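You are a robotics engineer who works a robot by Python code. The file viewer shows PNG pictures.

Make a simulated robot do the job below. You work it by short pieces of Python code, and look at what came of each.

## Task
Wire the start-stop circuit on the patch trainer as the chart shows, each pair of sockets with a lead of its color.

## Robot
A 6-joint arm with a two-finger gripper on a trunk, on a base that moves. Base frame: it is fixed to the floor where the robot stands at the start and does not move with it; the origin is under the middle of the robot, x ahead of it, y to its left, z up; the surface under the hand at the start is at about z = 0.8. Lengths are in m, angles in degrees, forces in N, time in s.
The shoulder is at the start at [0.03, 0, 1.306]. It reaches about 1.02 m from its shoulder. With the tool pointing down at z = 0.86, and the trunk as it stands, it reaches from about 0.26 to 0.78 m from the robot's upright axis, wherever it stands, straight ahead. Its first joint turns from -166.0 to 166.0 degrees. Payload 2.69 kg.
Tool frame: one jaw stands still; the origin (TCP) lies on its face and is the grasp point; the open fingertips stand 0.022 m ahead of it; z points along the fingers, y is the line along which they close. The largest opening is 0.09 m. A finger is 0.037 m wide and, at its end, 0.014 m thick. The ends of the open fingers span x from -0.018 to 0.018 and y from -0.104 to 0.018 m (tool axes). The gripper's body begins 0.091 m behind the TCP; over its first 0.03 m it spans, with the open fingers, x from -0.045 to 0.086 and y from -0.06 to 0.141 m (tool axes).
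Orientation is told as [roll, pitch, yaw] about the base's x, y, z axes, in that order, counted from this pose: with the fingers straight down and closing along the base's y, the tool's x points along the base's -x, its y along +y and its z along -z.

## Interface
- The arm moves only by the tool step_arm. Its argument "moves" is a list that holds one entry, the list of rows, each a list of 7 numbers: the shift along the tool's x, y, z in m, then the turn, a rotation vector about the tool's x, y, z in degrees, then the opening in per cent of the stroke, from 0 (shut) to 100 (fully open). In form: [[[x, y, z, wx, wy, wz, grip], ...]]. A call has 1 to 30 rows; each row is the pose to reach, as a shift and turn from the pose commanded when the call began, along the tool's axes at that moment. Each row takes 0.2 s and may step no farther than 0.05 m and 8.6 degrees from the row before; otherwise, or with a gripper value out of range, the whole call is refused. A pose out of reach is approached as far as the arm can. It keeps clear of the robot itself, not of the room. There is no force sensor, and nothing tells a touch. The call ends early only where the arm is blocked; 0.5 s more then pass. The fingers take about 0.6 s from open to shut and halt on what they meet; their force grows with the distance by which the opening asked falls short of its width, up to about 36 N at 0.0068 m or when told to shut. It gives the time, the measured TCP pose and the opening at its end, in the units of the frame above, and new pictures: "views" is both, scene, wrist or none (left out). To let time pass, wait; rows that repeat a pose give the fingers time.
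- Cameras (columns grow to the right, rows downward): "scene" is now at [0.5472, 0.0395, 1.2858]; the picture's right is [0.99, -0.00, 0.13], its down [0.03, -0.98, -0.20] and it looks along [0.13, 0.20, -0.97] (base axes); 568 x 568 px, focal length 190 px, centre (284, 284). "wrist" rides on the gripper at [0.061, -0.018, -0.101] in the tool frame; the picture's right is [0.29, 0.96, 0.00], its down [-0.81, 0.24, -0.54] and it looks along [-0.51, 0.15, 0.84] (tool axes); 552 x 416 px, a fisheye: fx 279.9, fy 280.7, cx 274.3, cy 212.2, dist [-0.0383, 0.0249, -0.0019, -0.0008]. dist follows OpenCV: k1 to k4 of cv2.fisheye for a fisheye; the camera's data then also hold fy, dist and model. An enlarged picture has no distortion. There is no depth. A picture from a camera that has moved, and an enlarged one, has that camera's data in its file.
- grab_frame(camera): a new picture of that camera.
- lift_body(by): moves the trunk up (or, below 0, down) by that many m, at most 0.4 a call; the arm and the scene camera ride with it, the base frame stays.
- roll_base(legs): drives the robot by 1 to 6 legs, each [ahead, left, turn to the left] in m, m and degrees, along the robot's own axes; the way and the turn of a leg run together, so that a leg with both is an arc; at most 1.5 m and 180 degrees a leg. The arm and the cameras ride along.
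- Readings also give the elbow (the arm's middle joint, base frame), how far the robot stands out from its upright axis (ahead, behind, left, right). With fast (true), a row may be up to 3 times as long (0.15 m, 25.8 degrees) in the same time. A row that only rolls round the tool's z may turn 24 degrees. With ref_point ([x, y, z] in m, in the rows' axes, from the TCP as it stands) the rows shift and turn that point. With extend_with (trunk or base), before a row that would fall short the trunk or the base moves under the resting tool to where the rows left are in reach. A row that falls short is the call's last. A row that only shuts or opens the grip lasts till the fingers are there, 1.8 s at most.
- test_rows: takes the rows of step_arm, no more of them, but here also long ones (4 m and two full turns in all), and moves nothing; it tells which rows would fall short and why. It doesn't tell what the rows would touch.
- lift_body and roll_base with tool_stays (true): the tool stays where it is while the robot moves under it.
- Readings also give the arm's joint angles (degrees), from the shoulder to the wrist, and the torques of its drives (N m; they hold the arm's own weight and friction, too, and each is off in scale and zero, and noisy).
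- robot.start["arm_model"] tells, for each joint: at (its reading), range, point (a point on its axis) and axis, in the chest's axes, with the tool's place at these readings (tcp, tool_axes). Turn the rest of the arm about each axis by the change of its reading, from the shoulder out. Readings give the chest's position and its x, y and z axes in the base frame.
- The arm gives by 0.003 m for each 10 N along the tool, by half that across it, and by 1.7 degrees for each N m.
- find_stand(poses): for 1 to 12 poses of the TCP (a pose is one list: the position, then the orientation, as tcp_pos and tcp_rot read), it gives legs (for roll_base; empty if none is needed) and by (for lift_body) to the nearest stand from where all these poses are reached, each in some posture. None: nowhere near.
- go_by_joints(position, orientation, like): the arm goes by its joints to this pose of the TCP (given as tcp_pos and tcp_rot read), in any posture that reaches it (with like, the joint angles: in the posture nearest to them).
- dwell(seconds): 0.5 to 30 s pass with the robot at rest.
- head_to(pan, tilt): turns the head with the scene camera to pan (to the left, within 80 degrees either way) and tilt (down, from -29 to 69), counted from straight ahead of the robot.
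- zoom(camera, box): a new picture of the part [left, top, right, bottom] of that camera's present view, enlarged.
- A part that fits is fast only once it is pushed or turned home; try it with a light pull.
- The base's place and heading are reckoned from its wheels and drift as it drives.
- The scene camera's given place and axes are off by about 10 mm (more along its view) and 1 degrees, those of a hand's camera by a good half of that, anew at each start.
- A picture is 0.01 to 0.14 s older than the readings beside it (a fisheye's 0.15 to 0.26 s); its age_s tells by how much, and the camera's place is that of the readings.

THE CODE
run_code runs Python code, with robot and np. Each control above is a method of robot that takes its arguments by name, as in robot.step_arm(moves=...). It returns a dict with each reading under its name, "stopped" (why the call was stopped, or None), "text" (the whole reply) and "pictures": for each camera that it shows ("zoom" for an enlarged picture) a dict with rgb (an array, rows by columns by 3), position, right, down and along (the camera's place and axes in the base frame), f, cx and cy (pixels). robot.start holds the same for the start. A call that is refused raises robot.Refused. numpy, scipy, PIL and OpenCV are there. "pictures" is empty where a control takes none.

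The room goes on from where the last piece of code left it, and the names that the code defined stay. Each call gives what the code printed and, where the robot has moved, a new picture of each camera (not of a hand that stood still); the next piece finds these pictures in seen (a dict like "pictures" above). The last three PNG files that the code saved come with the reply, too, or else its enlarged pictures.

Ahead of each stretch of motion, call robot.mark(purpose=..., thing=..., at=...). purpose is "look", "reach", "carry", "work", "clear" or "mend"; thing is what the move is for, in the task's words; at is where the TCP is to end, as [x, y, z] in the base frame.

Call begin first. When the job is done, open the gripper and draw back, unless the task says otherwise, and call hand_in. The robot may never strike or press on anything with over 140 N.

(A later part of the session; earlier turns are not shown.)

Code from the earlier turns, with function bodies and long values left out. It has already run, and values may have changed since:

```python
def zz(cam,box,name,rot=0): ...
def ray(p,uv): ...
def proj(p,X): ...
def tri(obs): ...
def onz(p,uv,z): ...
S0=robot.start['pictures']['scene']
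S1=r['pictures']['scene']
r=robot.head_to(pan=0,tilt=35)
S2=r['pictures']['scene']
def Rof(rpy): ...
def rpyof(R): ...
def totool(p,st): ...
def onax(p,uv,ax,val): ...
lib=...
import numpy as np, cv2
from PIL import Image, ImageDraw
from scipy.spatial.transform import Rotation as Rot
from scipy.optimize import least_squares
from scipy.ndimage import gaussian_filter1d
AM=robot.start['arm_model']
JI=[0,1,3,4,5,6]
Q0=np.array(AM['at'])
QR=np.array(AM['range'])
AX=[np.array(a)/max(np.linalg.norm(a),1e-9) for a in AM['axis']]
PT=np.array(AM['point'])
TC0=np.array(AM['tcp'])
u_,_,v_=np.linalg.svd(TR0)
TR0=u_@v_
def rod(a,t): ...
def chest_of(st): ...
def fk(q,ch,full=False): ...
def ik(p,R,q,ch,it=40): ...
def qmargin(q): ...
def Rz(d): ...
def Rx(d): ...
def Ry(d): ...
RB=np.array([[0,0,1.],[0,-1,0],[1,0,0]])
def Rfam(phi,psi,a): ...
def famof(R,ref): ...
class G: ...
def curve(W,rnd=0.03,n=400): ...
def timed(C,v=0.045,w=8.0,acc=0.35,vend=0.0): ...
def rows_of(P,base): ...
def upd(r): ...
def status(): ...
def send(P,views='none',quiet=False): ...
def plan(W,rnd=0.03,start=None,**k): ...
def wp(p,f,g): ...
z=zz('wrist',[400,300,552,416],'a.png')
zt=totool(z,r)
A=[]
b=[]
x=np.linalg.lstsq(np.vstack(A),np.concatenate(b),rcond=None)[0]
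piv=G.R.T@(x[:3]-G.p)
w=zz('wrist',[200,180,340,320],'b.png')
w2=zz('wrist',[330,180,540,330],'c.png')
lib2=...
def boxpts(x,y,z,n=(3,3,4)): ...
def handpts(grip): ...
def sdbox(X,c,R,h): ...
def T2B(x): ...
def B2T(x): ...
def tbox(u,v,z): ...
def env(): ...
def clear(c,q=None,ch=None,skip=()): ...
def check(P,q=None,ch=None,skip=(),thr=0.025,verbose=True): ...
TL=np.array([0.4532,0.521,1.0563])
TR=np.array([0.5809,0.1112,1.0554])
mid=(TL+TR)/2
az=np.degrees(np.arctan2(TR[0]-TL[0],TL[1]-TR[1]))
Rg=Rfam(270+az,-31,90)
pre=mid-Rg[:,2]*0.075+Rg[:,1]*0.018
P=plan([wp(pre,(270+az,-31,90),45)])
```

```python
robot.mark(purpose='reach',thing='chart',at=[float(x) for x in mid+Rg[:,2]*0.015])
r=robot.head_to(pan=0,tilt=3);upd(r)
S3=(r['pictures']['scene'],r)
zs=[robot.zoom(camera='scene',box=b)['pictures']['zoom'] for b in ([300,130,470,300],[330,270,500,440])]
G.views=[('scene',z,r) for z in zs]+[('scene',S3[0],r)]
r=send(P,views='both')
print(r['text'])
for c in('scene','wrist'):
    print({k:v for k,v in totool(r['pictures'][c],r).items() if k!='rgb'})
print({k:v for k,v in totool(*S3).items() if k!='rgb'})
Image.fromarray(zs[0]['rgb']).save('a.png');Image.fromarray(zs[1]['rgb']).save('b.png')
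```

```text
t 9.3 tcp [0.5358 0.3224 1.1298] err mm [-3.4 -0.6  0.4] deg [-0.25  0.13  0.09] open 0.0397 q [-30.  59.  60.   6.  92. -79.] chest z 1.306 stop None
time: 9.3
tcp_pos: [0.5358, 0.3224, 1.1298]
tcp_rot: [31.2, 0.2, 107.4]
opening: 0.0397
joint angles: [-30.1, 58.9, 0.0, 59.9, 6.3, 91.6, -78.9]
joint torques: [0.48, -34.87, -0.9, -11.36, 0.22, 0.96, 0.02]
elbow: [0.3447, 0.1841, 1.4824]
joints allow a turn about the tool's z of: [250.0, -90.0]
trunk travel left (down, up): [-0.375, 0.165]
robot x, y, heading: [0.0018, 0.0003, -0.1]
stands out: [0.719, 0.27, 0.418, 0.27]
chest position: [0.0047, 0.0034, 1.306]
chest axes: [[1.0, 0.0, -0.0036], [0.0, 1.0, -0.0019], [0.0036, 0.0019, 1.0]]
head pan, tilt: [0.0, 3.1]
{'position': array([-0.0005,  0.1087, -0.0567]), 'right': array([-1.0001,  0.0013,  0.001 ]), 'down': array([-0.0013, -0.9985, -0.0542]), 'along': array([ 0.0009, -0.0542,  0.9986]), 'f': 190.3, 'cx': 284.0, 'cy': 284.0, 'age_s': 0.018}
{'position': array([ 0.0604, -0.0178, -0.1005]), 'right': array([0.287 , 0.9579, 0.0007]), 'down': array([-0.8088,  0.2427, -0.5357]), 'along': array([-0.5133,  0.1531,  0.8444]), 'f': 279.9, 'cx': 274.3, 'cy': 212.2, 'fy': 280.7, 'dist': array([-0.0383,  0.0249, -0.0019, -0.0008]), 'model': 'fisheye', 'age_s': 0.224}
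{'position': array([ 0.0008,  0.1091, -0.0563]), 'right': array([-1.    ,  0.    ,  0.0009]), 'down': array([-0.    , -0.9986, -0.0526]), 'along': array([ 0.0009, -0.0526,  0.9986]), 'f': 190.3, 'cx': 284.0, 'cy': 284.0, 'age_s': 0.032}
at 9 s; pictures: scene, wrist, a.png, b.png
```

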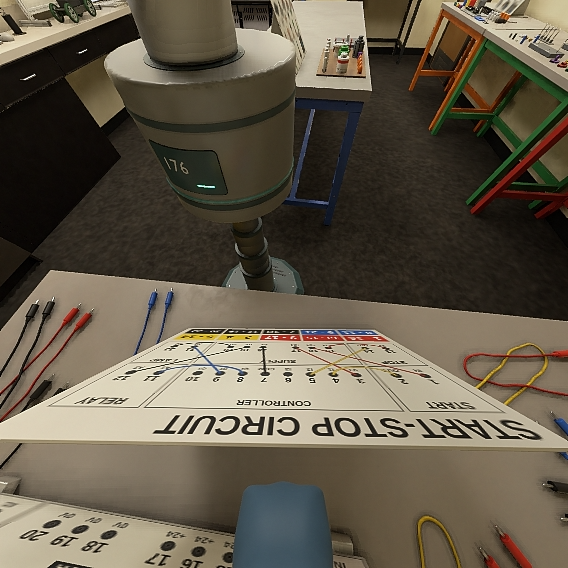

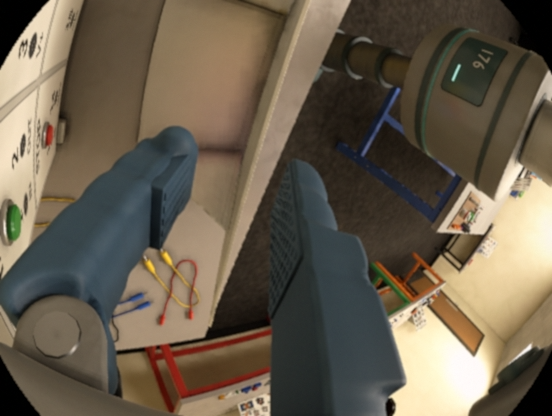

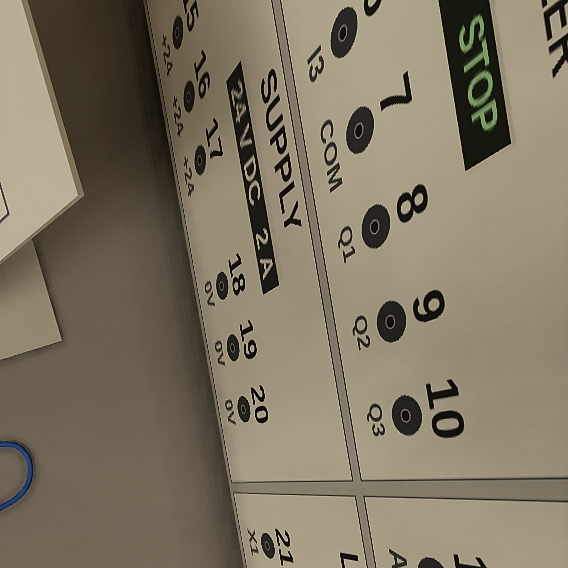

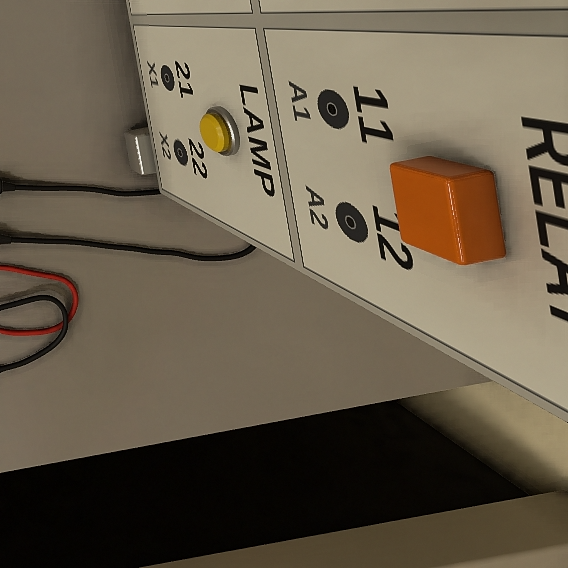

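```python
last=r
G.views+= [('scene',r['pictures']['scene'],r),('wrist',r['pictures']['wrist'],r)]
za=zz('wrist',[110,10,370,270],'a.png')
zb=zz('scene',[200,400,368,568],'b.png')
zc=zz('scene',[400,320,568,568],'c.png')
```

```text
at 9 s; pictures: a.png, b.png, c.png
```

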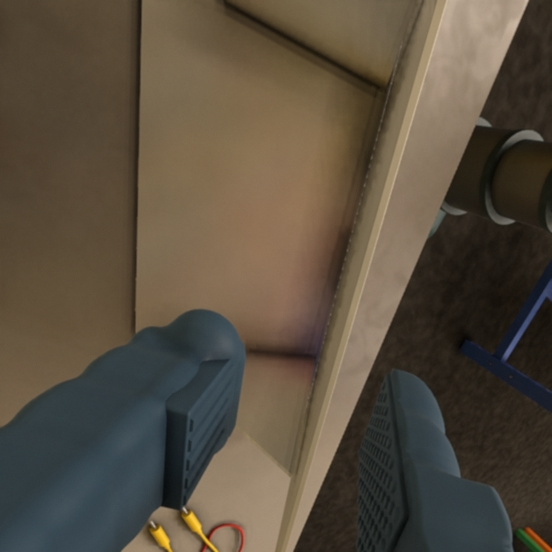

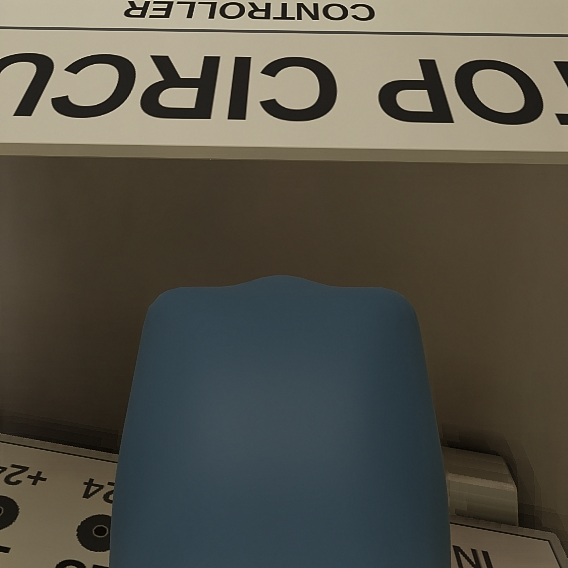

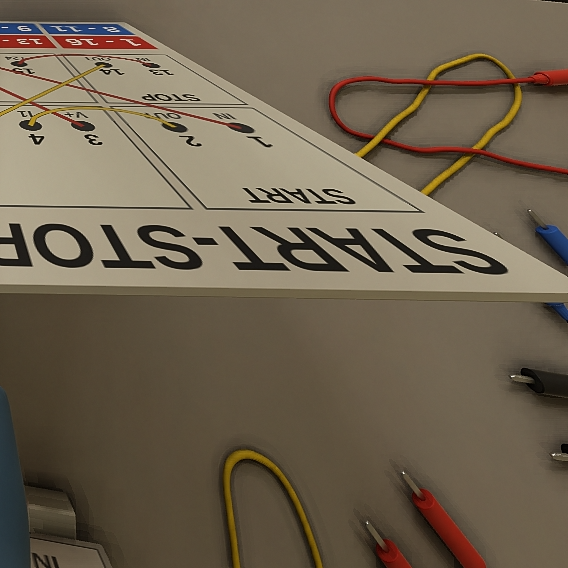

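```python
def plane(p,a,b):
    o,d1=ray(p,a);_,d2=ray(p,b);n=np.cross(d1,d2);n/=np.linalg.norm(n);return n,n@o
def line2(pl1,pl2,ax,val):
    e=np.zeros(3);e[ax]=1
    return np.linalg.solve(np.array([pl1[0],pl2[0],e]),[pl1[1],pl2[1],val])
zat=totool(za,r);zbt=totool(zb,r)
for n,a,b in(('front',((446,0),(293,552)),((0,143),(568,151))),('back',((427,0),(279,552)),((0,156),(568,164)))):
    for x in(-.1,0,.1): print(n,line2(plane(zat,*a),plane(zbt,*b),0,x))
print('foot back line',[totool(r['pictures']['wrist'],r)['position']*0+G.R.T@(onz(za,uv,.803)-G.p) for uv in[(388,90),(293,476)]])
Wc=r['pictures']['wrist'];Sc=r['pictures']['scene']
for n,uv in[('y1a',(146,261)),('y1b',(165,256)),('yloop',(196,303)),('red a',(163,320)),('red b',(191,312)),('redloop',(188,260)),('blue a',(137,298)),('blue b',(143,306)),('tbl corner',(210,337))]:
    print(n,B2T(onz(Wc,uv,.806)))
for n,uv in[('redloop',(331,100)),('yloop',(480,56)),('red a',(550,77)),('y2 loop',(242,452)),('red1 a',(405,473)),('red1 b',(367,523)),('blk',(512,378)),('blue',(530,210))]:
    print(n,B2T(onz(zc,uv,.806)))
print([B2T(onz(Sc,uv,.8)) for uv in[(49,270),(567,318),(183,328),(380,331)]])
for uv in[(168,400),(168,507),(185,505),(232,360),(237,420),(205,310),(245,350)]:
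    print(uv,onax(zat,uv,0,0.016),onax(zat,uv,0,0.0),onax(zat,uv,0,-0.016))
```

```text
front [-0.1    -0.0063  0.0651]
front [ 0.     -0.0072  0.0674]
front [ 0.1    -0.0081  0.0697]
back [-0.1    -0.0135  0.0698]
back [ 0.     -0.0134  0.071 ]
back [ 0.1    -0.0133  0.0722]
foot back line [array([ 0.1325, -0.018 ,  0.3717]), array([-0.2981, -0.0144,  0.3721])]
y1a [0.5377 0.5699 0.806 ]
y1b [0.4981 0.5575 0.806 ]
yloop [0.388  0.7336 0.806 ]
red a [0.4723 0.7947 0.806 ]
red b [0.3945 0.7729 0.806 ]
redloop [0.4433 0.572  0.806 ]
blue a [0.5493 0.6893 0.806 ]
blue b [0.5324 0.7226 0.806 ]
tbl corner [0.2949 0.9393 0.806 ]
redloop [0.4368 0.5788 0.806 ]
yloop [0.3793 0.731  0.806 ]
red a [0.3916 0.7861 0.806 ]
y2 loop [0.6735 0.4494 0.806 ]
red1 a [0.6701 0.554  0.806 ]
red1 b [0.6959 0.5214 0.806 ]
blk [0.6127 0.6474 0.806 ]
blue [0.5043 0.713  0.806 ]
[array([ 0.3258, -0.4546,  0.8   ]), array([0.3024, 0.8541, 0.8   ]), array([ 0.4344, -0.0347,  0.8   ]), array([0.3867, 0.4152, 0.8   ])]
(168, 400) [ 0.016  -0.0439 -0.0276] [ 0.     -0.0533 -0.0014] [-0.016  -0.0628  0.0249]
(168, 507) [ 0.016  -0.0332 -0.0555] [ 0.     -0.0387 -0.0393] [-0.016  -0.0442 -0.0231]
(185, 505) [ 0.016  -0.0312 -0.0544] [ 0.     -0.0361 -0.0379] [-0.016  -0.0409 -0.0213]
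(232, 360) [ 0.016  -0.0386 -0.0018] [ 0.     -0.046   0.0338] [-0.016  -0.0535  0.0693]
(237, 420) [ 0.016  -0.0305 -0.0285] [ 0.     -0.035  -0.0026] [-0.016  -0.0396  0.0233]
(205, 310) [ 0.016  -0.0546  0.0282] [-0.     -0.0679  0.0746] [-0.016  -0.0812  0.1209]
(245, 350) [ 0.016  -0.0374  0.0066] [-0.     -0.0444  0.0451] [-0.016  -0.0515  0.0837]
at 9 s; pictures: none, as the robot has not moved
```

```python
c0=G.cmd.copy();Rc=Rfam(*c0[3:6])
P=plan([wp(c0[:3]+Rc@[0,0,.06],c0[3:6],42),wp(c0[:3]+Rc@[0,-.006,.09],c0[3:6],30)],rnd=0.01,v=0.025)
r=send(P,views='both');last=r
za=zz('wrist',[170,110,370,310],'a.png')
print(r['joint torques'])
```

```text
t 11.5 tcp [0.498  0.3111 1.0505] err mm [-1.9  0.4  1.3] deg [0.07 0.13 0.09] open 0.0268 q [-31.  60.  72.   7.  78. -80.] chest z 1.306 stop None
[-0.01, -32.8, -0.39, -9.73, 0.19, 0.82, 0.07]
at 12 s; pictures: scene, wrist, a.png
```

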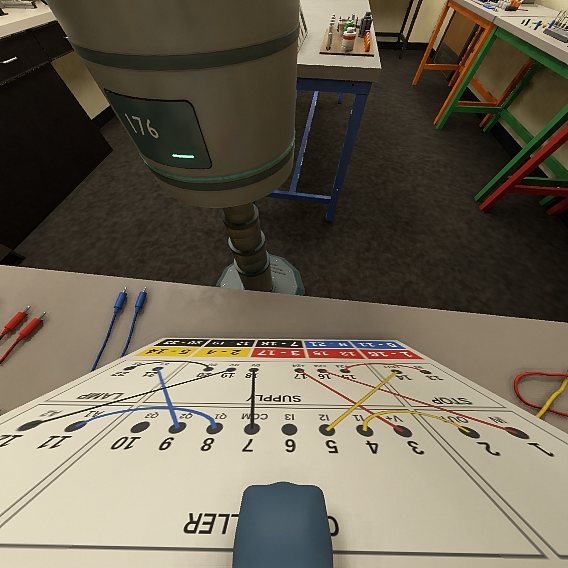

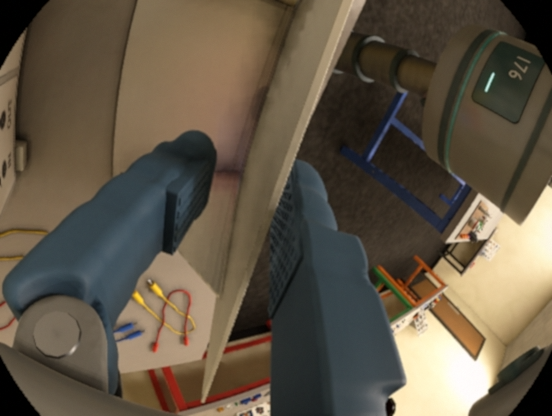

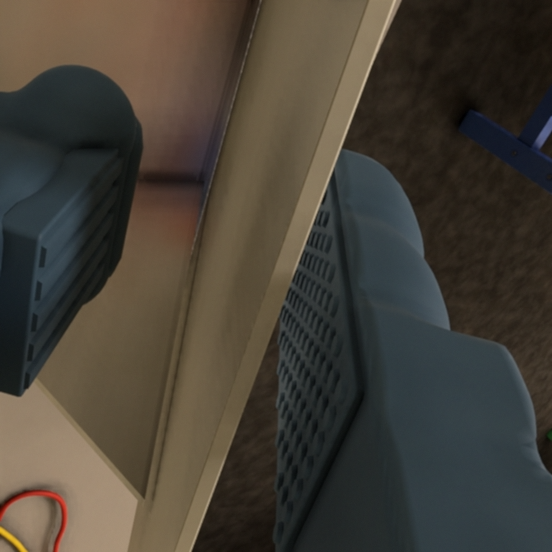

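```python
G.views+= [('scene',r['pictures']['scene'],r),('wrist',r['pictures']['wrist'],r)]
zat=totool(za,r);print(zat['position']);zat['position']=np.array([0.061,-0.0222,-0.101])
for uv in[(402,0),(300,262),(192,552),(366,0),(272,272),(174,552)]:
    print(uv,onax(zat,uv,2,-0.018))
for uv in[(340,150),(362,395),(280,545),(280,320)]: print('pad',onax(zat,uv,1,0))
for uv in[(40,238),(22,395),(122,152),(100,290),(72,66),(143,140)]: print('mov',uv,onax(zat,uv,0,.016),onax(zat,uv,0,0),onax(zat,uv,0,-.016))
```

```text
[ 0.0613 -0.0177 -0.0996]
(402, 0) [ 0.0501 -0.0058 -0.018 ]
(300, 262) [ 0.0141 -0.0066 -0.018 ]
(192, 552) [-0.052  -0.0072 -0.018 ]
(366, 0) [ 0.0489 -0.0097 -0.018 ]
(272, 272) [ 0.0114 -0.0099 -0.018 ]
(174, 552) [-0.053  -0.0104 -0.018 ]
pad [0.0185 0.     0.0175]
pad [ 0.0145  0.     -0.0437]
pad [-0.0172  0.     -0.04  ]
pad [-0.0196  0.      0.0161]
mov (40, 238) [ 0.016  -0.0384 -0.0312] [ 0.     -0.0442 -0.0064] [-0.016  -0.05    0.0185]
mov (22, 395) [ 0.016  -0.0325 -0.0559] [-0.     -0.0362 -0.0399] [-0.016  -0.0399 -0.0238]
mov (122, 152) [ 0.016  -0.0349 -0.0027] [-0.     -0.0394  0.0323] [-0.016  -0.0439  0.0673]
mov (100, 290) [ 0.016  -0.0299 -0.0383] [ 0.     -0.0327 -0.016 ] [-0.016  -0.0354  0.0063]
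mov (72, 66) [ 0.016  -0.0503  0.0278] [ 0.     -0.0603  0.0735] [-0.016  -0.0703  0.1193]
mov (143, 140) [ 0.016  -0.0328  0.0038] [-0.     -0.0366  0.0411] [-0.016  -0.0404  0.0783]
at 12 s; pictures: none, as the robot has not moved
```

```python
c0=G.cmd.copy();Rc=Rfam(*c0[3:6])
p1=c0[:3]+Rc@[0,-.0055,0]
P=[wp(c0[:3]+Rc@[0,-.003,0],c0[3:6],22),wp(p1,c0[3:6],12),wp(p1,c0[3:6],0)]
r=send(P);print(r['joint torques'])
G.chart_home=G.cmd.copy()
robot.mark(purpose='carry',thing='chart',at=[float(x) for x in T2B([0.445,0.285,1.04])])
P=[wp(p1+[0,0,dz],c0[3:6],0) for dz in(.001,.003,.006,.009,.010)]
r=send(P,views='both');print(r['joint torques'])
za=zz('wrist',[170,110,370,310],'a.png')
```

```text
t 12.7 tcp [0.5023 0.312  1.046 ] err mm [-2.1 -0.1 -0.3] deg [ 0.02 -0.41 -0.01] open 0.003 q [-31.  60.  71.   7.  78. -80.] chest z 1.306 stop None
[-0.22, -32.9, -0.84, -9.4, 0.33, 1.06, -0.02]
t 13.9 tcp [0.5026 0.3112 1.0565] err mm [-1.8 -0.9  0.2] deg [ 0.13 -0.07  0.19] open 0.003 q [-31.  59.  71.   7.  79. -80.] chest z 1.306 stop None
[0.61, -34.16, -0.56, -9.69, 0.25, 1.32, 0.01]
at 14 s; pictures: scene, wrist, a.png
```

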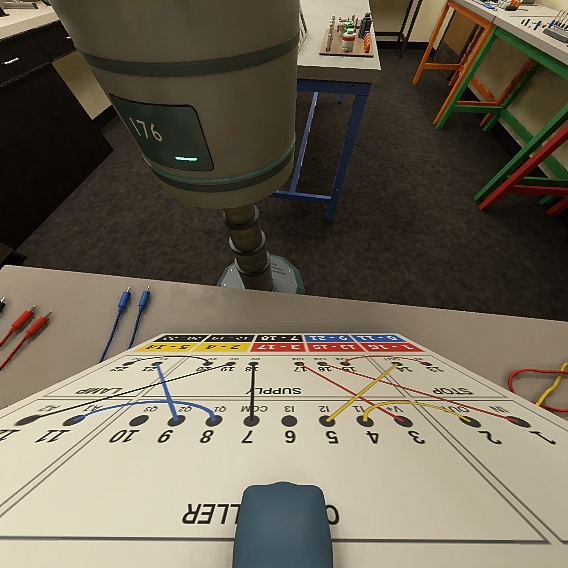

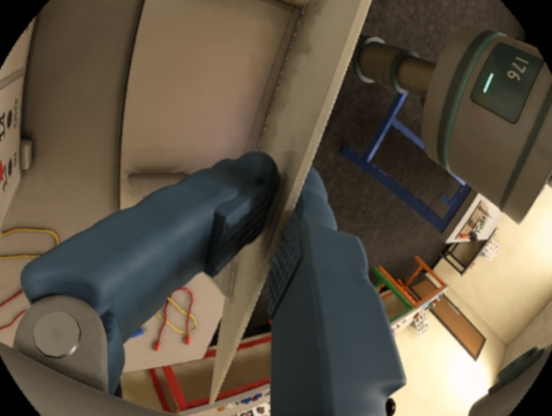

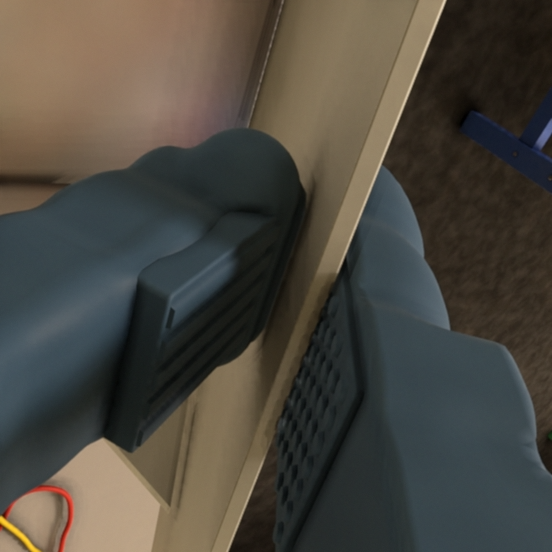

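```python
H=G.chart_home.copy()
# chart corners in the home pose (base frame)
uc=Rz(az)[:,0];vc=Rz(az)[:,1]
ctr=(np.array([0.4333,0.0627,.8])+np.array([0.3135,0.4625,.8]))/2+uc*0.0965
CH=np.array([ctr+uc*a+vc*b for a in(-.0965,.0965) for b in(-.213,.213)]+[TL,TR])
print(B2T(ctr),B2T(H[:3]))
def chart_pose(cT,dphi,dz):
    c=T2B([cT[0],cT[1],.8]);return wp(c+Rz(dphi)@(H[:3]-ctr)+[0,0,dz],(H[3]+dphi,H[4],H[5]),0)
def chart_corners(c): return np.array([B2T(c[:3]+Rz(c[3]-H[3])@(x-H[:3])) for x in CH])
c0T=B2T(ctr)
D=84
W=[chart_pose((c0T[0]-.01,c0T[1]),0,.035),chart_pose((.44,.25),12,.04),chart_pose((.425,.33),50,.04),chart_pose((.425,.405),D,.035),chart_pose((.425,.405),D,.012)]
G.chart=None
P=plan(W,rnd=0.025,v=0.03,w=6)
Q=check(P)[0]
CC=np.array([chart_corners(c) for c in P])
print(CC[:,:,0].max(),CC[:,:,0].min(),CC[:,:,1].max());print(CC[-1])
print(np.round(Q[::4][:,JI]))
print(robot.test_rows(moves=[rows_of(P[:30],G.cmd)])['text'])
```

```text
[0.5108 0.2016 0.8   ] [0.5528 0.215  1.0463]
rows 18 ikerr 0.0000 margin 34 maxdq 3 qend [ -67.   61.   68.  -17.   78. -117.] min elbow 68 min|j6| 77
  near: 
0.6585972114048477 0.1910369187672968 0.526656180572899
[[0.6393 0.3115 0.812 ]
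 [0.2134 0.3055 0.812 ]
 [0.6366 0.5045 0.812 ]
 [0.2107 0.4985 0.812 ]
 [0.2013 0.4584 1.0683]
 [0.6305 0.4645 1.0674]]
[[ -31.   59.   71.    7.   80.  -80.]
 [ -41.   53.   80.    4.   78.  -84.]
 [ -51.   55.   75.   -3.   80.  -95.]
 [ -60.   57.   71.  -11.   81. -106.]
 [ -67.   60.   69.  -17.   78. -117.]]
every row is in reach
at 14 s; pictures: scene, wrist
```

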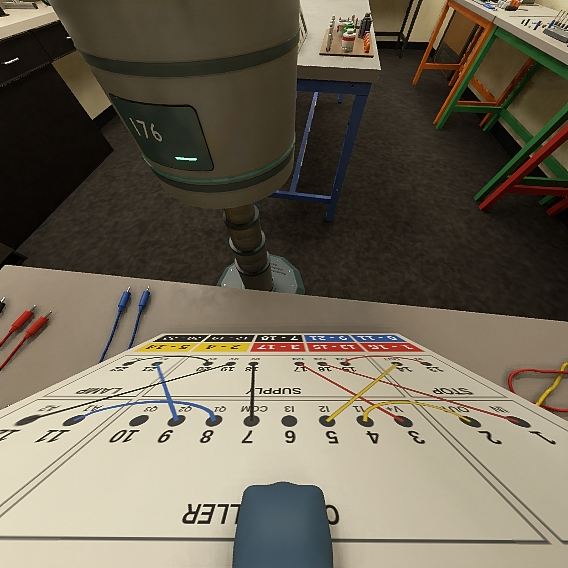

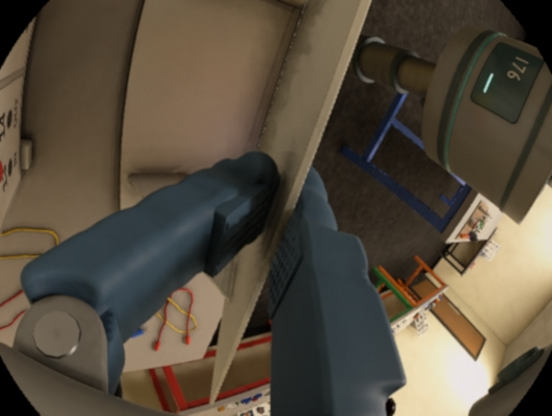

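```python
robot.mark(purpose='carry',thing='chart',at=[float(x) for x in chart_pose((.425,.405),D,0)[:3]])
r=send(P,views='both');print(r['joint torques'])
G.views+= [('scene',r['pictures']['scene'],r),('wrist',r['pictures']['wrist'],r)]
za=zz('wrist',[60,0,400,340],'a.png')
```

```text
t 18.0 tcp [0.3249 0.5183 1.059 ] err mm [-2.5  1.8  0.7] deg [-0.18 -0.14 -0.01] open 0.003 q [ -67.   61.   68.  -17.   78. -116.] chest z 1.3068 stop None
[0.4, -35.77, -0.99, -10.94, -0.31, 1.15, 0.05]
at 18 s; pictures: scene, wrist, a.png
```

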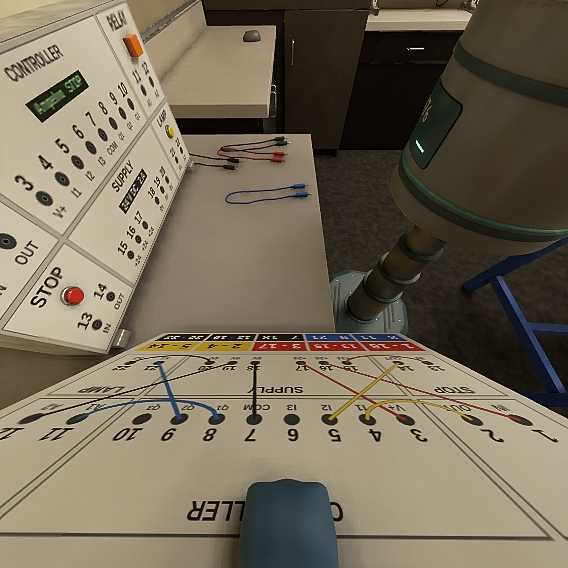

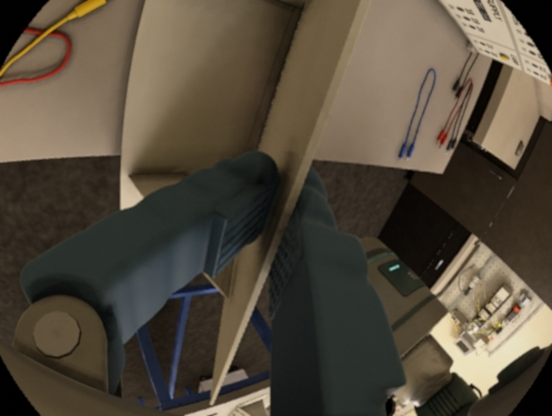

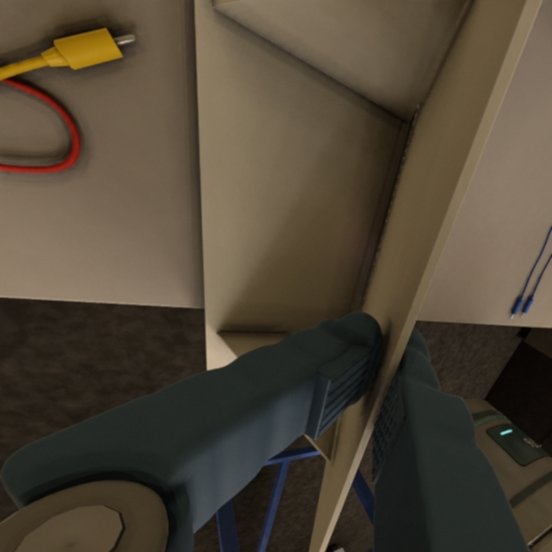

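```python
def zm(cam,box): return robot.zoom(camera=cam,box=[float(x) for x in box])['pictures']['zoom']
def save(p,name,rot=0):
    im=Image.fromarray(p['rgb']);(im.rotate(rot,expand=True) if rot else im).save(name)
za=zm('scene',[20,40,200,220]);zb=zm('scene',[0,170,180,350]);zc=zm('scene',[180,90,320,230])
G.views+=[('scene',z,r) for z in(za,zb,zc)]
ZP=(za,zb,zc)
c=chart_pose((.425,.405),D,0);G.chart_park=c.copy()
P=plan([c],v=0.008)
send(P)
robot.mark(purpose='clear',thing='chart',at=[float(x) for x in c[:3]+Rfam(*c[3:6])@[0,.012,-.09]])
Rc=Rfam(*c[3:6])
P=np.vstack([[wp(c[:3],c[3:6],25)],plan([wp(c[:3]+Rc@[0,.006,-.005],c[3:6],30),wp(c[:3]+Rc@[0,.012,-.09],c[3:6],35)],start=wp(c[:3],c[3:6],25),rnd=.005,v=.035)])
r=send(P,views='both')
save(za,'a.png');save(zb,'b.png');save(zc,'c.png')
```

```text
t 19.3 tcp [0.3246 0.517  1.0467] err mm [-2.8  0.5  0.4] deg [ 0.04 -0.2  -0.11] open 0.003 q [ -67.   62.   69.  -17.   77. -116.] chest z 1.3069 stop None
t 21.5 tcp [0.3198 0.5523 1.1305] err mm [-0.5  0.5  0.8] deg [ 0.12 -0.08 -0.11] open 0.0309 q [ -68.   59.   59.  -16.   88. -118.] chest z 1.3069 stop None
at 22 s; pictures: scene, wrist, a.png, b.png, c.png
```

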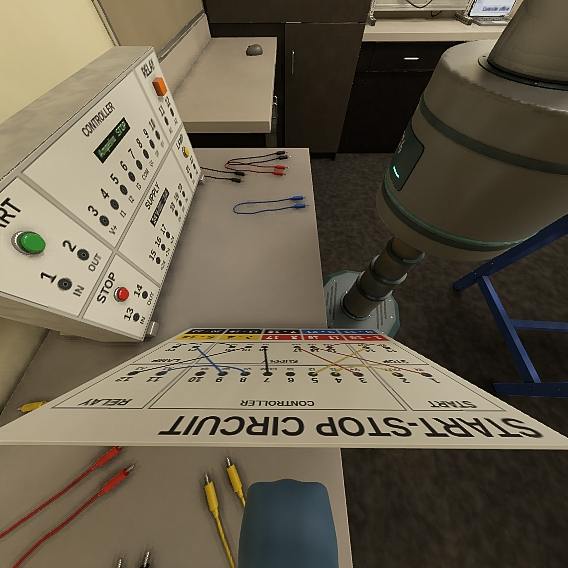

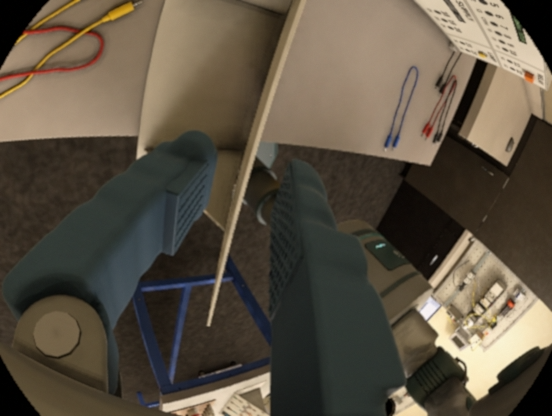

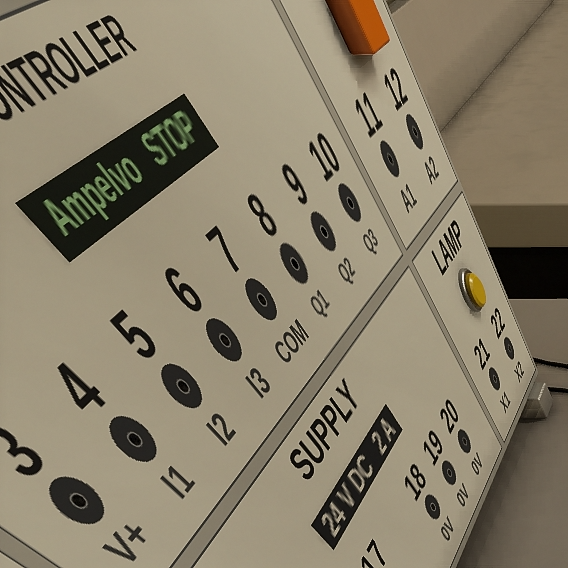

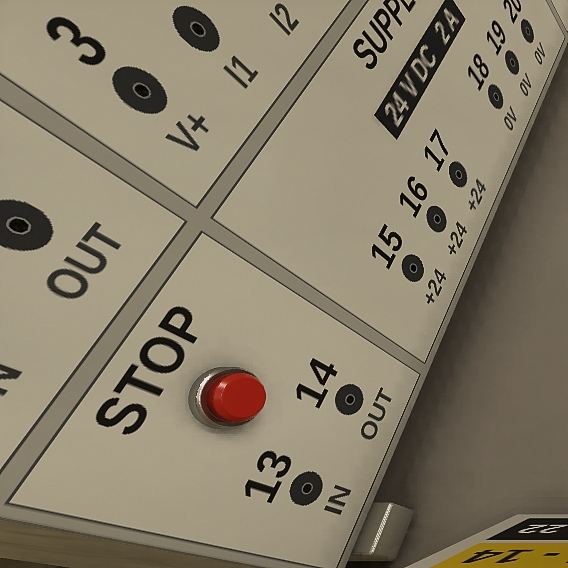

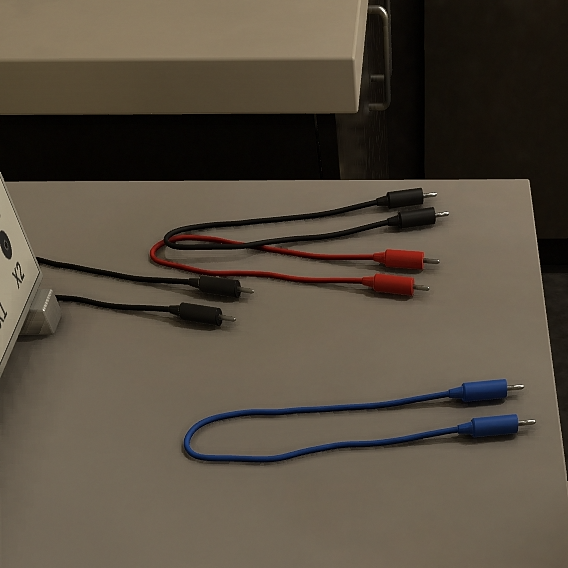

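```python
Snow=r['pictures']['scene'];Wnow=r['pictures']['wrist']
zd=zm('scene',[20,190,190,360]);ze=zm('wrist',[400,0,552,120]);zf=zm('scene',[80,60,240,220])
seeds=[('scene',0,zs[0],{6:(343,33),7:(359,130),8:(375,226),9:(390,321),10:(406,415),15:(178,32),16:(189,95),17:(200,160),18:(222,285),19:(233,347),20:(244,409),21:(268,545)}),
('scene',0,zs[1],{21:(168,77),22:(180,151),11:(333,108),12:(351,221)}),
('scene',1,ZP[0],{3:(77,499),4:(134,438),5:(182,385),6:(224,339),7:(261,299),8:(293,263),9:(323,231),10:(350,202),11:(390,158),12:(415,130),18:(432,506),19:(449,472),20:(464,441),21:(494,378),22:(509,348)}),
('scene',1,ZP[1],{3:(141,90),4:(197,28),2:(19,225),13:(306,487),14:(349,399),15:(413,267),16:(436,218),17:(458,174),18:(496,96),19:(513,62),20:(528,30)}),
('wrist',2,w,{22:(210,101),12:(186,281)}),
('wrist',2,w2,{1:(341,266),2:(298,262),3:(238,258),4:(204,256),5:(169,253),6:(135,251),7:(98,248),13:(248,193),14:(217,191),15:(156,186),16:(129,183),17:(101,181),18:(46,175),19:(18,173)}),
('scene',3,Snow,{1:(65,284),2:(83,255),3:(104,221),13:(136,317),14:(145,295)})]
SK={}
for n in range(1,23):
    o=[(p,d[n]) for c,g,p,d in seeds if n in d]
    X,e=tri(o);SK[n]=X;print(n,B2T(X),e)
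save(zd,'a.png');save(ze,'b.png')
```

```text
1 [0.7128 0.3038 1.0085] [0.0001, 0.0001]
2 [0.7136 0.2543 1.0072] [0.0008, 0.0003, 0.001]
3 [0.7149 0.1848 1.0067] [0.0006, 0.0006, 0.0003, 0.0009]
4 [0.715  0.1451 1.0068] [0.0006, 0.0006, 0.0011]
5 [0.7156 0.1056 1.0066] [0.0007, 0.0007]
6 [0.7171 0.0663 1.0071] [0.0019, 0.002, 0.0012]
7 [0.7182 0.0266 1.0062] [0.002, 0.002, 0.0002]
8 [ 0.7192 -0.0129  1.006 ] [0.0021, 0.0021]
9 [ 0.7195 -0.0524  1.0057] [0.0024, 0.0024]
10 [ 0.72   -0.0923  1.0055] [0.0028, 0.0028]
11 [ 0.7213 -0.1619  1.0051] [0.0033, 0.0033]
12 [ 0.7213 -0.2111  1.0054] [0.0034, 0.0035, 0.0005]
13 [0.7155 0.3031 0.8652] [0.0004, 0.0002, 0.0004]
14 [0.7146 0.2548 0.8667] [0.0008, 0.0012, 0.0008]
15 [0.7172 0.1647 0.8661] [0.0019, 0.002, 0.0015]
16 [0.7172 0.1256 0.8662] [0.0022, 0.0018, 0.0012]
17 [0.7182 0.0859 0.8653] [0.002, 0.0021, 0.0012]
18 [0.7178 0.007  0.8651] [0.0035, 0.0012, 0.0018, 0.0013]
19 [ 0.7183 -0.0325  0.8649] [0.0038, 0.0017, 0.0023, 0.0014]
20 [ 0.72   -0.074   0.8631] [0.0038, 0.0016, 0.0022]
21 [ 0.7233 -0.1629  0.8632] [0.0019, 0.0021, 0.0041]
22 [ 0.722  -0.2115  0.863 ] [0.0034, 0.0031, 0.0009]
at 22 s; pictures: a.png, b.png
```

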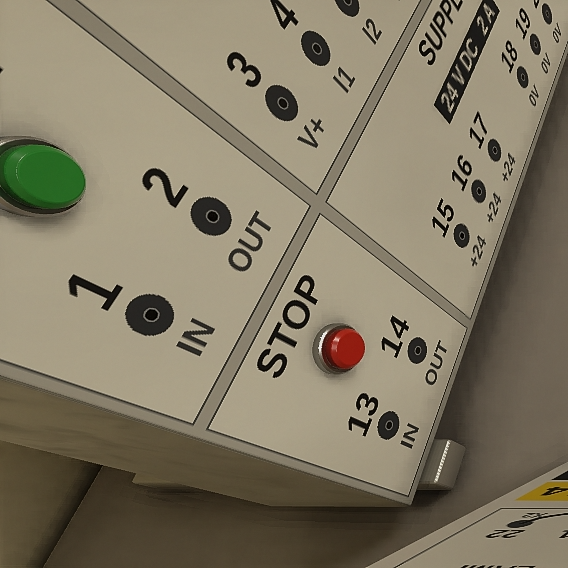

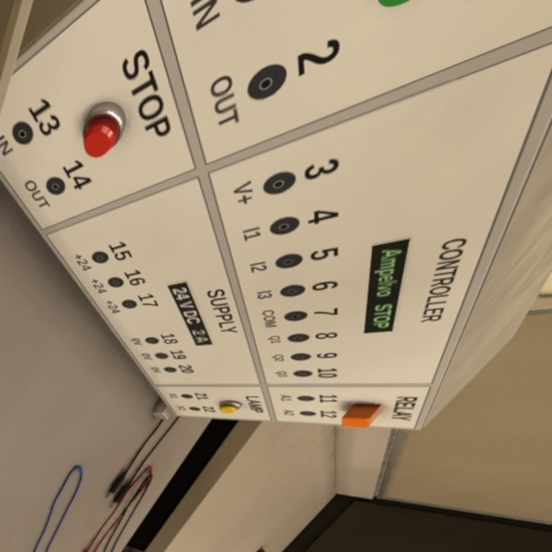

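```python
lib3=r'''
SV={1:0,2:-.05,3:-.12,4:-.16,5:-.2,6:-.24,7:-.28,8:-.32,9:-.36,10:-.40,11:-.47,12:-.52,13:0,14:-.05,15:-.14,16:-.18,17:-.22,18:-.30,19:-.34,20:-.38,21:-.47,22:-.52}
def sock_local(n,lay=None):
    s,h=G.lay if lay is None else lay
    return np.array([0,(SV[n]+.26)*s,h if n<=12 else 0])
def panelRT(x): return Rz(x[3])@Ry(x[4])@Rx(x[5]),np.array(x[:3])
def sock(n,pan=None):
    R,t=panelRT(G.pan if pan is None else pan);return t+R@sock_local(n)
def camR(p):
    R=np.array([p['right'],p['down'],p['along']],float).T;u,_,v=np.linalg.svd(R);return u@v
def corr(p,cam,cal=None,dv=None):
    c=G.cal[cam] if cal is None else cal
    R=camR(p);t=np.array(p['position'],float)+R@c[:3];R=R@Rot.from_rotvec(np.radians(c[3:6])).as_matrix()
    if dv is not None: t=t+dv[:3];R=Rot.from_rotvec(np.radians(dv[3:6])).as_matrix()@R
    q=dict(p);q['position']=t;q['right'],q['down'],q['along']=R.T;return q
def projN(p,X):
    c=(np.atleast_2d(X)-p['position'])@np.array([p['right'],p['down'],p['along']]).T
    if p.get('model')=='fisheye':
        k=p['dist'];r=np.maximum(np.hypot(c[:,0],c[:,1]),1e-12);t=np.arctan2(r,c[:,2]);td=t*(1+k[0]*t**2+k[1]*t**4+k[2]*t**6+k[3]*t**8)
        return np.c_[p['cx']+p['f']*td*c[:,0]/r,p['cy']+p['fy']*td*c[:,1]/r]
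    z=np.maximum(c[:,2],1e-6)
    return np.c_[p['cx']+p['f']*c[:,0]/z,p['cy']+p.get('fy',p['f'])*c[:,1]/z]
def rect(p,O,ex,ey,w,h,res):
    "picture of the plane through O; columns along ex, rows along ey; centre pixel is O"
    nx=int(w/res)//2;ny=int(h/res)//2
    gx,gy=np.meshgrid(np.arange(-nx,nx+1)*res,np.arange(-ny,ny+1)*res)
    uv=projN(p,O+gx.reshape(-1,1)*ex+gy.reshape(-1,1)*ey).astype(np.float32)-G.half
    return cv2.remap(np.ascontiguousarray(p['rgb']),uv[:,0].reshape(gx.shape),uv[:,1].reshape(gx.shape),cv2.INTER_LINEAR,borderValue=(255,0,255))
def find_disc(p,n,pan=None,search=0.008,dbg=False):
    R,t=panelRT(G.pan if pan is None else pan);O=t+R@sock_local(n);ex=-R[:,1];ey=-R[:,2];res=.0002
    uv=projN(p,O)[0];Hh,Ww=p['rgb'].shape[:2]
    if not(0<uv[0]<Ww and 0<uv[1]<Hh) or (O-p['position'])@p['along']<0.01: return None
    rd=G.rdisc/res
    im=rect(p,O,ex,ey,2*(search+.015),2*(search+.015),res);g=im.astype(np.float32).mean(2)
    m=int(rd*1.3);yy,xx=np.mgrid[-m:m+1,-m:m+1];rr=np.hypot(xx,yy)
    T=np.where((rr<rd*.92)&(rr>rd*.45),-1.,0);T/=-T.sum();T2=((rr>rd*1.08)&(rr<rd*1.28))*1.;T+=T2/T2.sum()
    sc=cv2.filter2D(g,-1,T.astype(np.float32));c=g.shape[0]//2;s=int(search/res)
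    sub=sc[c-s:c+s+1,c-s:c+s+1];iy,ix=np.unravel_index(sub.argmax(),sub.shape);cx,cy=ix+c-s,iy+c-s
    gs=cv2.GaussianBlur(g,(0,0),1.2);ang=np.linspace(0,2*np.pi,72,endpoint=False);rs=np.arange(rd*.65,rd*1.35,.25)
    for it in range(2):
        pr=cv2.remap(gs,(cx+np.outer(np.cos(ang),rs)).astype(np.float32),(cy+np.outer(np.sin(ang),rs)).astype(np.float32),cv2.INTER_LINEAR)
        lo=pr[:,:12].mean(1);hi=pr[:,-25:].max(1);L=np.percentile(lo,35);Hi=np.percentile(hi,65)
        if Hi<L*1.6+10: return None
        ok=(lo<L+.22*(Hi-L))&(hi>L+.55*(Hi-L))
        re=rs[np.argmax(pr>((lo+hi)/2)[:,None],axis=1)]
        E=np.c_[cx+re*np.cos(ang),cy+re*np.sin(ang)][ok]
        if len(E)<24: return None
        f=least_squares(lambda x:np.r_[np.hypot(E[:,0]-x[0],E[:,1]-x[1])-x[2],(x[2]-rd)*1.5],[cx,cy,rd],loss='cauchy',f_scale=.8)
        cx,cy,r_=f.x
    inl=int((np.abs(f.fun[:-1])<1.5).sum())
    if inl<24 or abs(r_/rd-1)>.15: return None
    X=O+(cx-c)*res*ex+(cy-c)*res*ey
    return dict(uv=projN(p,X)[0],off=np.array([(cx-c),(cy-c)])*res,r=r_*res,inl=inl,X=X,im=im if dbg else None)
def ba(obs,free_lay=True,verbose=True,sv=(.0008,.15)):
    "obs: (cam,group,stand,picture,{n:uv})"
    gs=sorted({(o[0],o[1]) for o in obs});sts=sorted({o[2] for o in obs});ns=len(sts)
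    x0=np.r_[G.cal['scene'],G.cal['wrist'],G.lay,np.concatenate([G.pans[s] for s in sts]),np.zeros(6*len(gs))]
    def f(x):
        out=[x[:3]/.007,x[3:6]/.7,x[6:9]/.004,x[9:12]/.4,[(x[12]-1)/.02]]
        dv=x[14+6*ns:].reshape(-1,6);out+=[dv[:,:3].ravel()/sv[0],dv[:,3:].ravel()/sv[1]]
        for k in range(ns): out.append(x[14+6*k+4:14+6*k+6]/.3)
        for cam,g,s,p,d in obs:
            q=corr(p,cam,x[:6] if cam=='scene' else x[6:12],dv[gs.index((cam,g))]);k=sts.index(s)
            R,t=panelRT(x[14+6*k:20+6*k]);X=np.array([t+R@sock_local(n,x[12:14]) for n in d])
            e=projN(q,X)-np.array(list(d.values()))
            dist=np.linalg.norm(X-q['position'],axis=1)
            out.append((e/(0.5+p['f']*.00015/dist)[:,None]).ravel())
        return np.concatenate(out)
    r=least_squares(f,x0,loss='soft_l1',x_scale='jac');x=r.x
    G.cal={'scene':x[:6].copy(),'wrist':x[6:12].copy()};G.lay=x[12:14].copy()
    for k,s in enumerate(sts): G.pans[s]=x[14+6*k:20+6*k].copy()
    G.pan=G.pans[G.stand];G.dv={g:d for g,d in zip(gs,x[14+6*ns:].reshape(-1,6))}
    if verbose:
        sd=np.sqrt(np.diag(np.linalg.pinv(r.jac.T@r.jac)))
        print('rms',np.sqrt(np.mean(r.fun**2)),'lay',G.lay,'pan',G.pan)
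        print('scene',x[:6],'sd',sd[:6]);print('wrist',x[6:12],'sd',sd[6:12])
        d=np.array(list(G.dv.values()));print('view noise',d[:,:3].std()*1000,d[:,3:].std())
    return r
'''
open('/workdir/lib3.py','w').write(lib3);exec(lib3)
G.half=0.0;G.cal={'scene':np.zeros(6),'wrist':np.zeros(6)};G.lay=np.array([.99,.141]);G.stand=0
G.pans={0:np.r_[T2B([.718,.046,.865]),11.5,0,0]};G.pan=G.pans[0];G.rdisc=.009
ob=[(c,g,0,p,d) for c,g,p,d in seeds]
ba(ob);
f=find_disc(corr(ZP[1],'scene',dv=G.dv[('scene',1)]),3,dbg=True);print({k:v for k,v in f.items() if k!='im'} if f else None)
R,t=panelRT(G.pan)
Image.fromarray(rect(corr(ZP[1],'scene',dv=G.dv[('scene',1)]),sock(14)+[0,0,.06],-R[:,1],-R[:,2],.2,.22,.0004)).save('a.png')
```

```text
rms 0.6423268350675754 lay [0.9923 0.1411] pan [ 0.6993  0.1766  0.8654 11.0543 -0.0685  0.0205]
scene [-0.0002  0.0029 -0.0002  0.3518 -0.2385  0.0861] sd [0.0017 0.0024 0.0037 0.1085 0.1341 0.3326]
wrist [-0.0008  0.0016  0.0007  0.0237 -0.0592  0.0487] sd [0.0033 0.0029 0.0032 0.2242 0.2396 0.2711]
view noise 0.06875606709520926 0.029394059683093176
{'uv': array([140.3378,  90.0494]), 'off': array([-0.0003,  0.    ]), 'r': np.float64(0.008546788806262876), 'inl': 72, 'X': array([0.6725, 0.3132, 1.0066])}
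at 22 s; pictures: a.png
```

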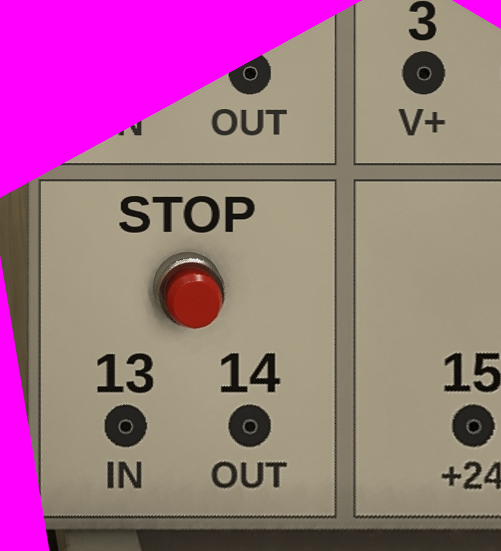

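```python
G.rdisc=.0085
def detect(p,cam,dv=None,search=.006,minpx=5,pan=None):
    q=corr(p,cam,dv=dv);d={}
    for n in range(1,23):
        X=sock(n,pan);v=X-q['position'];dist=np.linalg.norm(v);cs=abs(v@panelRT(G.pan)[0][:,0])/dist
        if p['f']*G.rdisc/dist*cs<minpx*.5: continue
        f=find_disc(q,n,pan,search=search)
        if f and f['inl']>=40: d[n]=f['uv']
    return d
allv=[('scene',0,zs[0]),('scene',0,zs[1]),('scene',1,ZP[0]),('scene',1,ZP[1]),('wrist',2,w),('wrist',2,w2),('scene',3,zd),('scene',3,zf),('wrist',3,ze),('scene',4,S1),('scene',5,S2),('scene',6,S0),('scene',7,G.views[3][1]),('wrist',7,G.views[4][1]),('wrist',8,G.views[6][1])]
G.obs=[]
for c,g,p in allv:
    d=detect(p,c);print(c,g,list(d))
    if d: G.obs.append((c,g,0,p,d))
ba(G.obs);
print(B2T(G.pan[:3]))
R,t=panelRT(G.pan)
def PL(X): return R.T@(X-sock(22))
a=corr(zs[1],'scene');b=corr(ZP[0],'scene');c=corr(w,'wrist')
print('relay bottom front right',PL(tri([(a,(408,243)),(c,(203,335))])[0]),'top front right',PL(tri([(a,(464,263)),(c,(200,410))])[0]))
print('lamp',PL(tri([(a,(213,132)),(b,(478,291)),(c,(255,155))])[0]))
cc=corr(ZP[2],'scene')
Image.fromarray(rect(cc,T2B([.6,-.27,.807]),-Rz(G.th)[:,1],-Rz(G.th)[:,0],.42,.6,.0008)).save('a.png')
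Image.fromarray(rect(corr(S0,'scene'),T2B([.6,-.27,.807]),-Rz(G.th)[:,1],-Rz(G.th)[:,0],.42,.6,.0008)).save('b.png')
```

```text
scene 0 [6, 7, 8, 9, 10, 15, 16, 17, 18, 19, 20, 21]
scene 0 [11, 12, 21, 22]
scene 1 [3, 4, 5, 6, 7, 8, 9, 10, 11, 12, 18, 19, 20, 21, 22]
scene 1 [2, 3, 4, 13, 14, 15, 16, 17, 18, 19, 20]
wrist 2 [12, 19, 22]
wrist 2 [3, 4, 5, 6, 7, 8, 17, 18, 19]
scene 3 [1, 2, 3, 4, 13, 14, 15, 16, 17, 18, 19, 20]
scene 3 [4, 5, 6, 7, 8, 9, 10, 11, 12, 18, 19, 20, 21, 22]
wrist 3 [2, 3, 13]
scene 4 []
scene 5 [10, 11, 12]
scene 6 [8, 9, 10]
scene 7 []
wrist 7 [2, 3]
wrist 8 [14]
rms 0.14567633305674826 lay [0.9969 0.1415] pan [ 0.6995  0.1764  0.8648 11.0071  0.0377  0.0176]
scene [-0.0003  0.0043 -0.0012  0.4036 -0.177   0.1194] sd [0.0011 0.0015 0.0019 0.0906 0.1009 0.1899]
wrist [-0.0016  0.0003 -0.0008 -0.0338 -0.0102  0.0874] sd [0.0018 0.0017 0.0014 0.1509 0.1612 0.1622]
view noise 0.15907981983780006 0.02687411119530784
[0.72   0.046  0.8648]
relay bottom front right [-0.0149  0.0101  0.1876] top front right [-0.0167  0.013   0.2177]
lamp [-0.0067  0.0252  0.0556]
at 22 s; pictures: a.png, b.png
```

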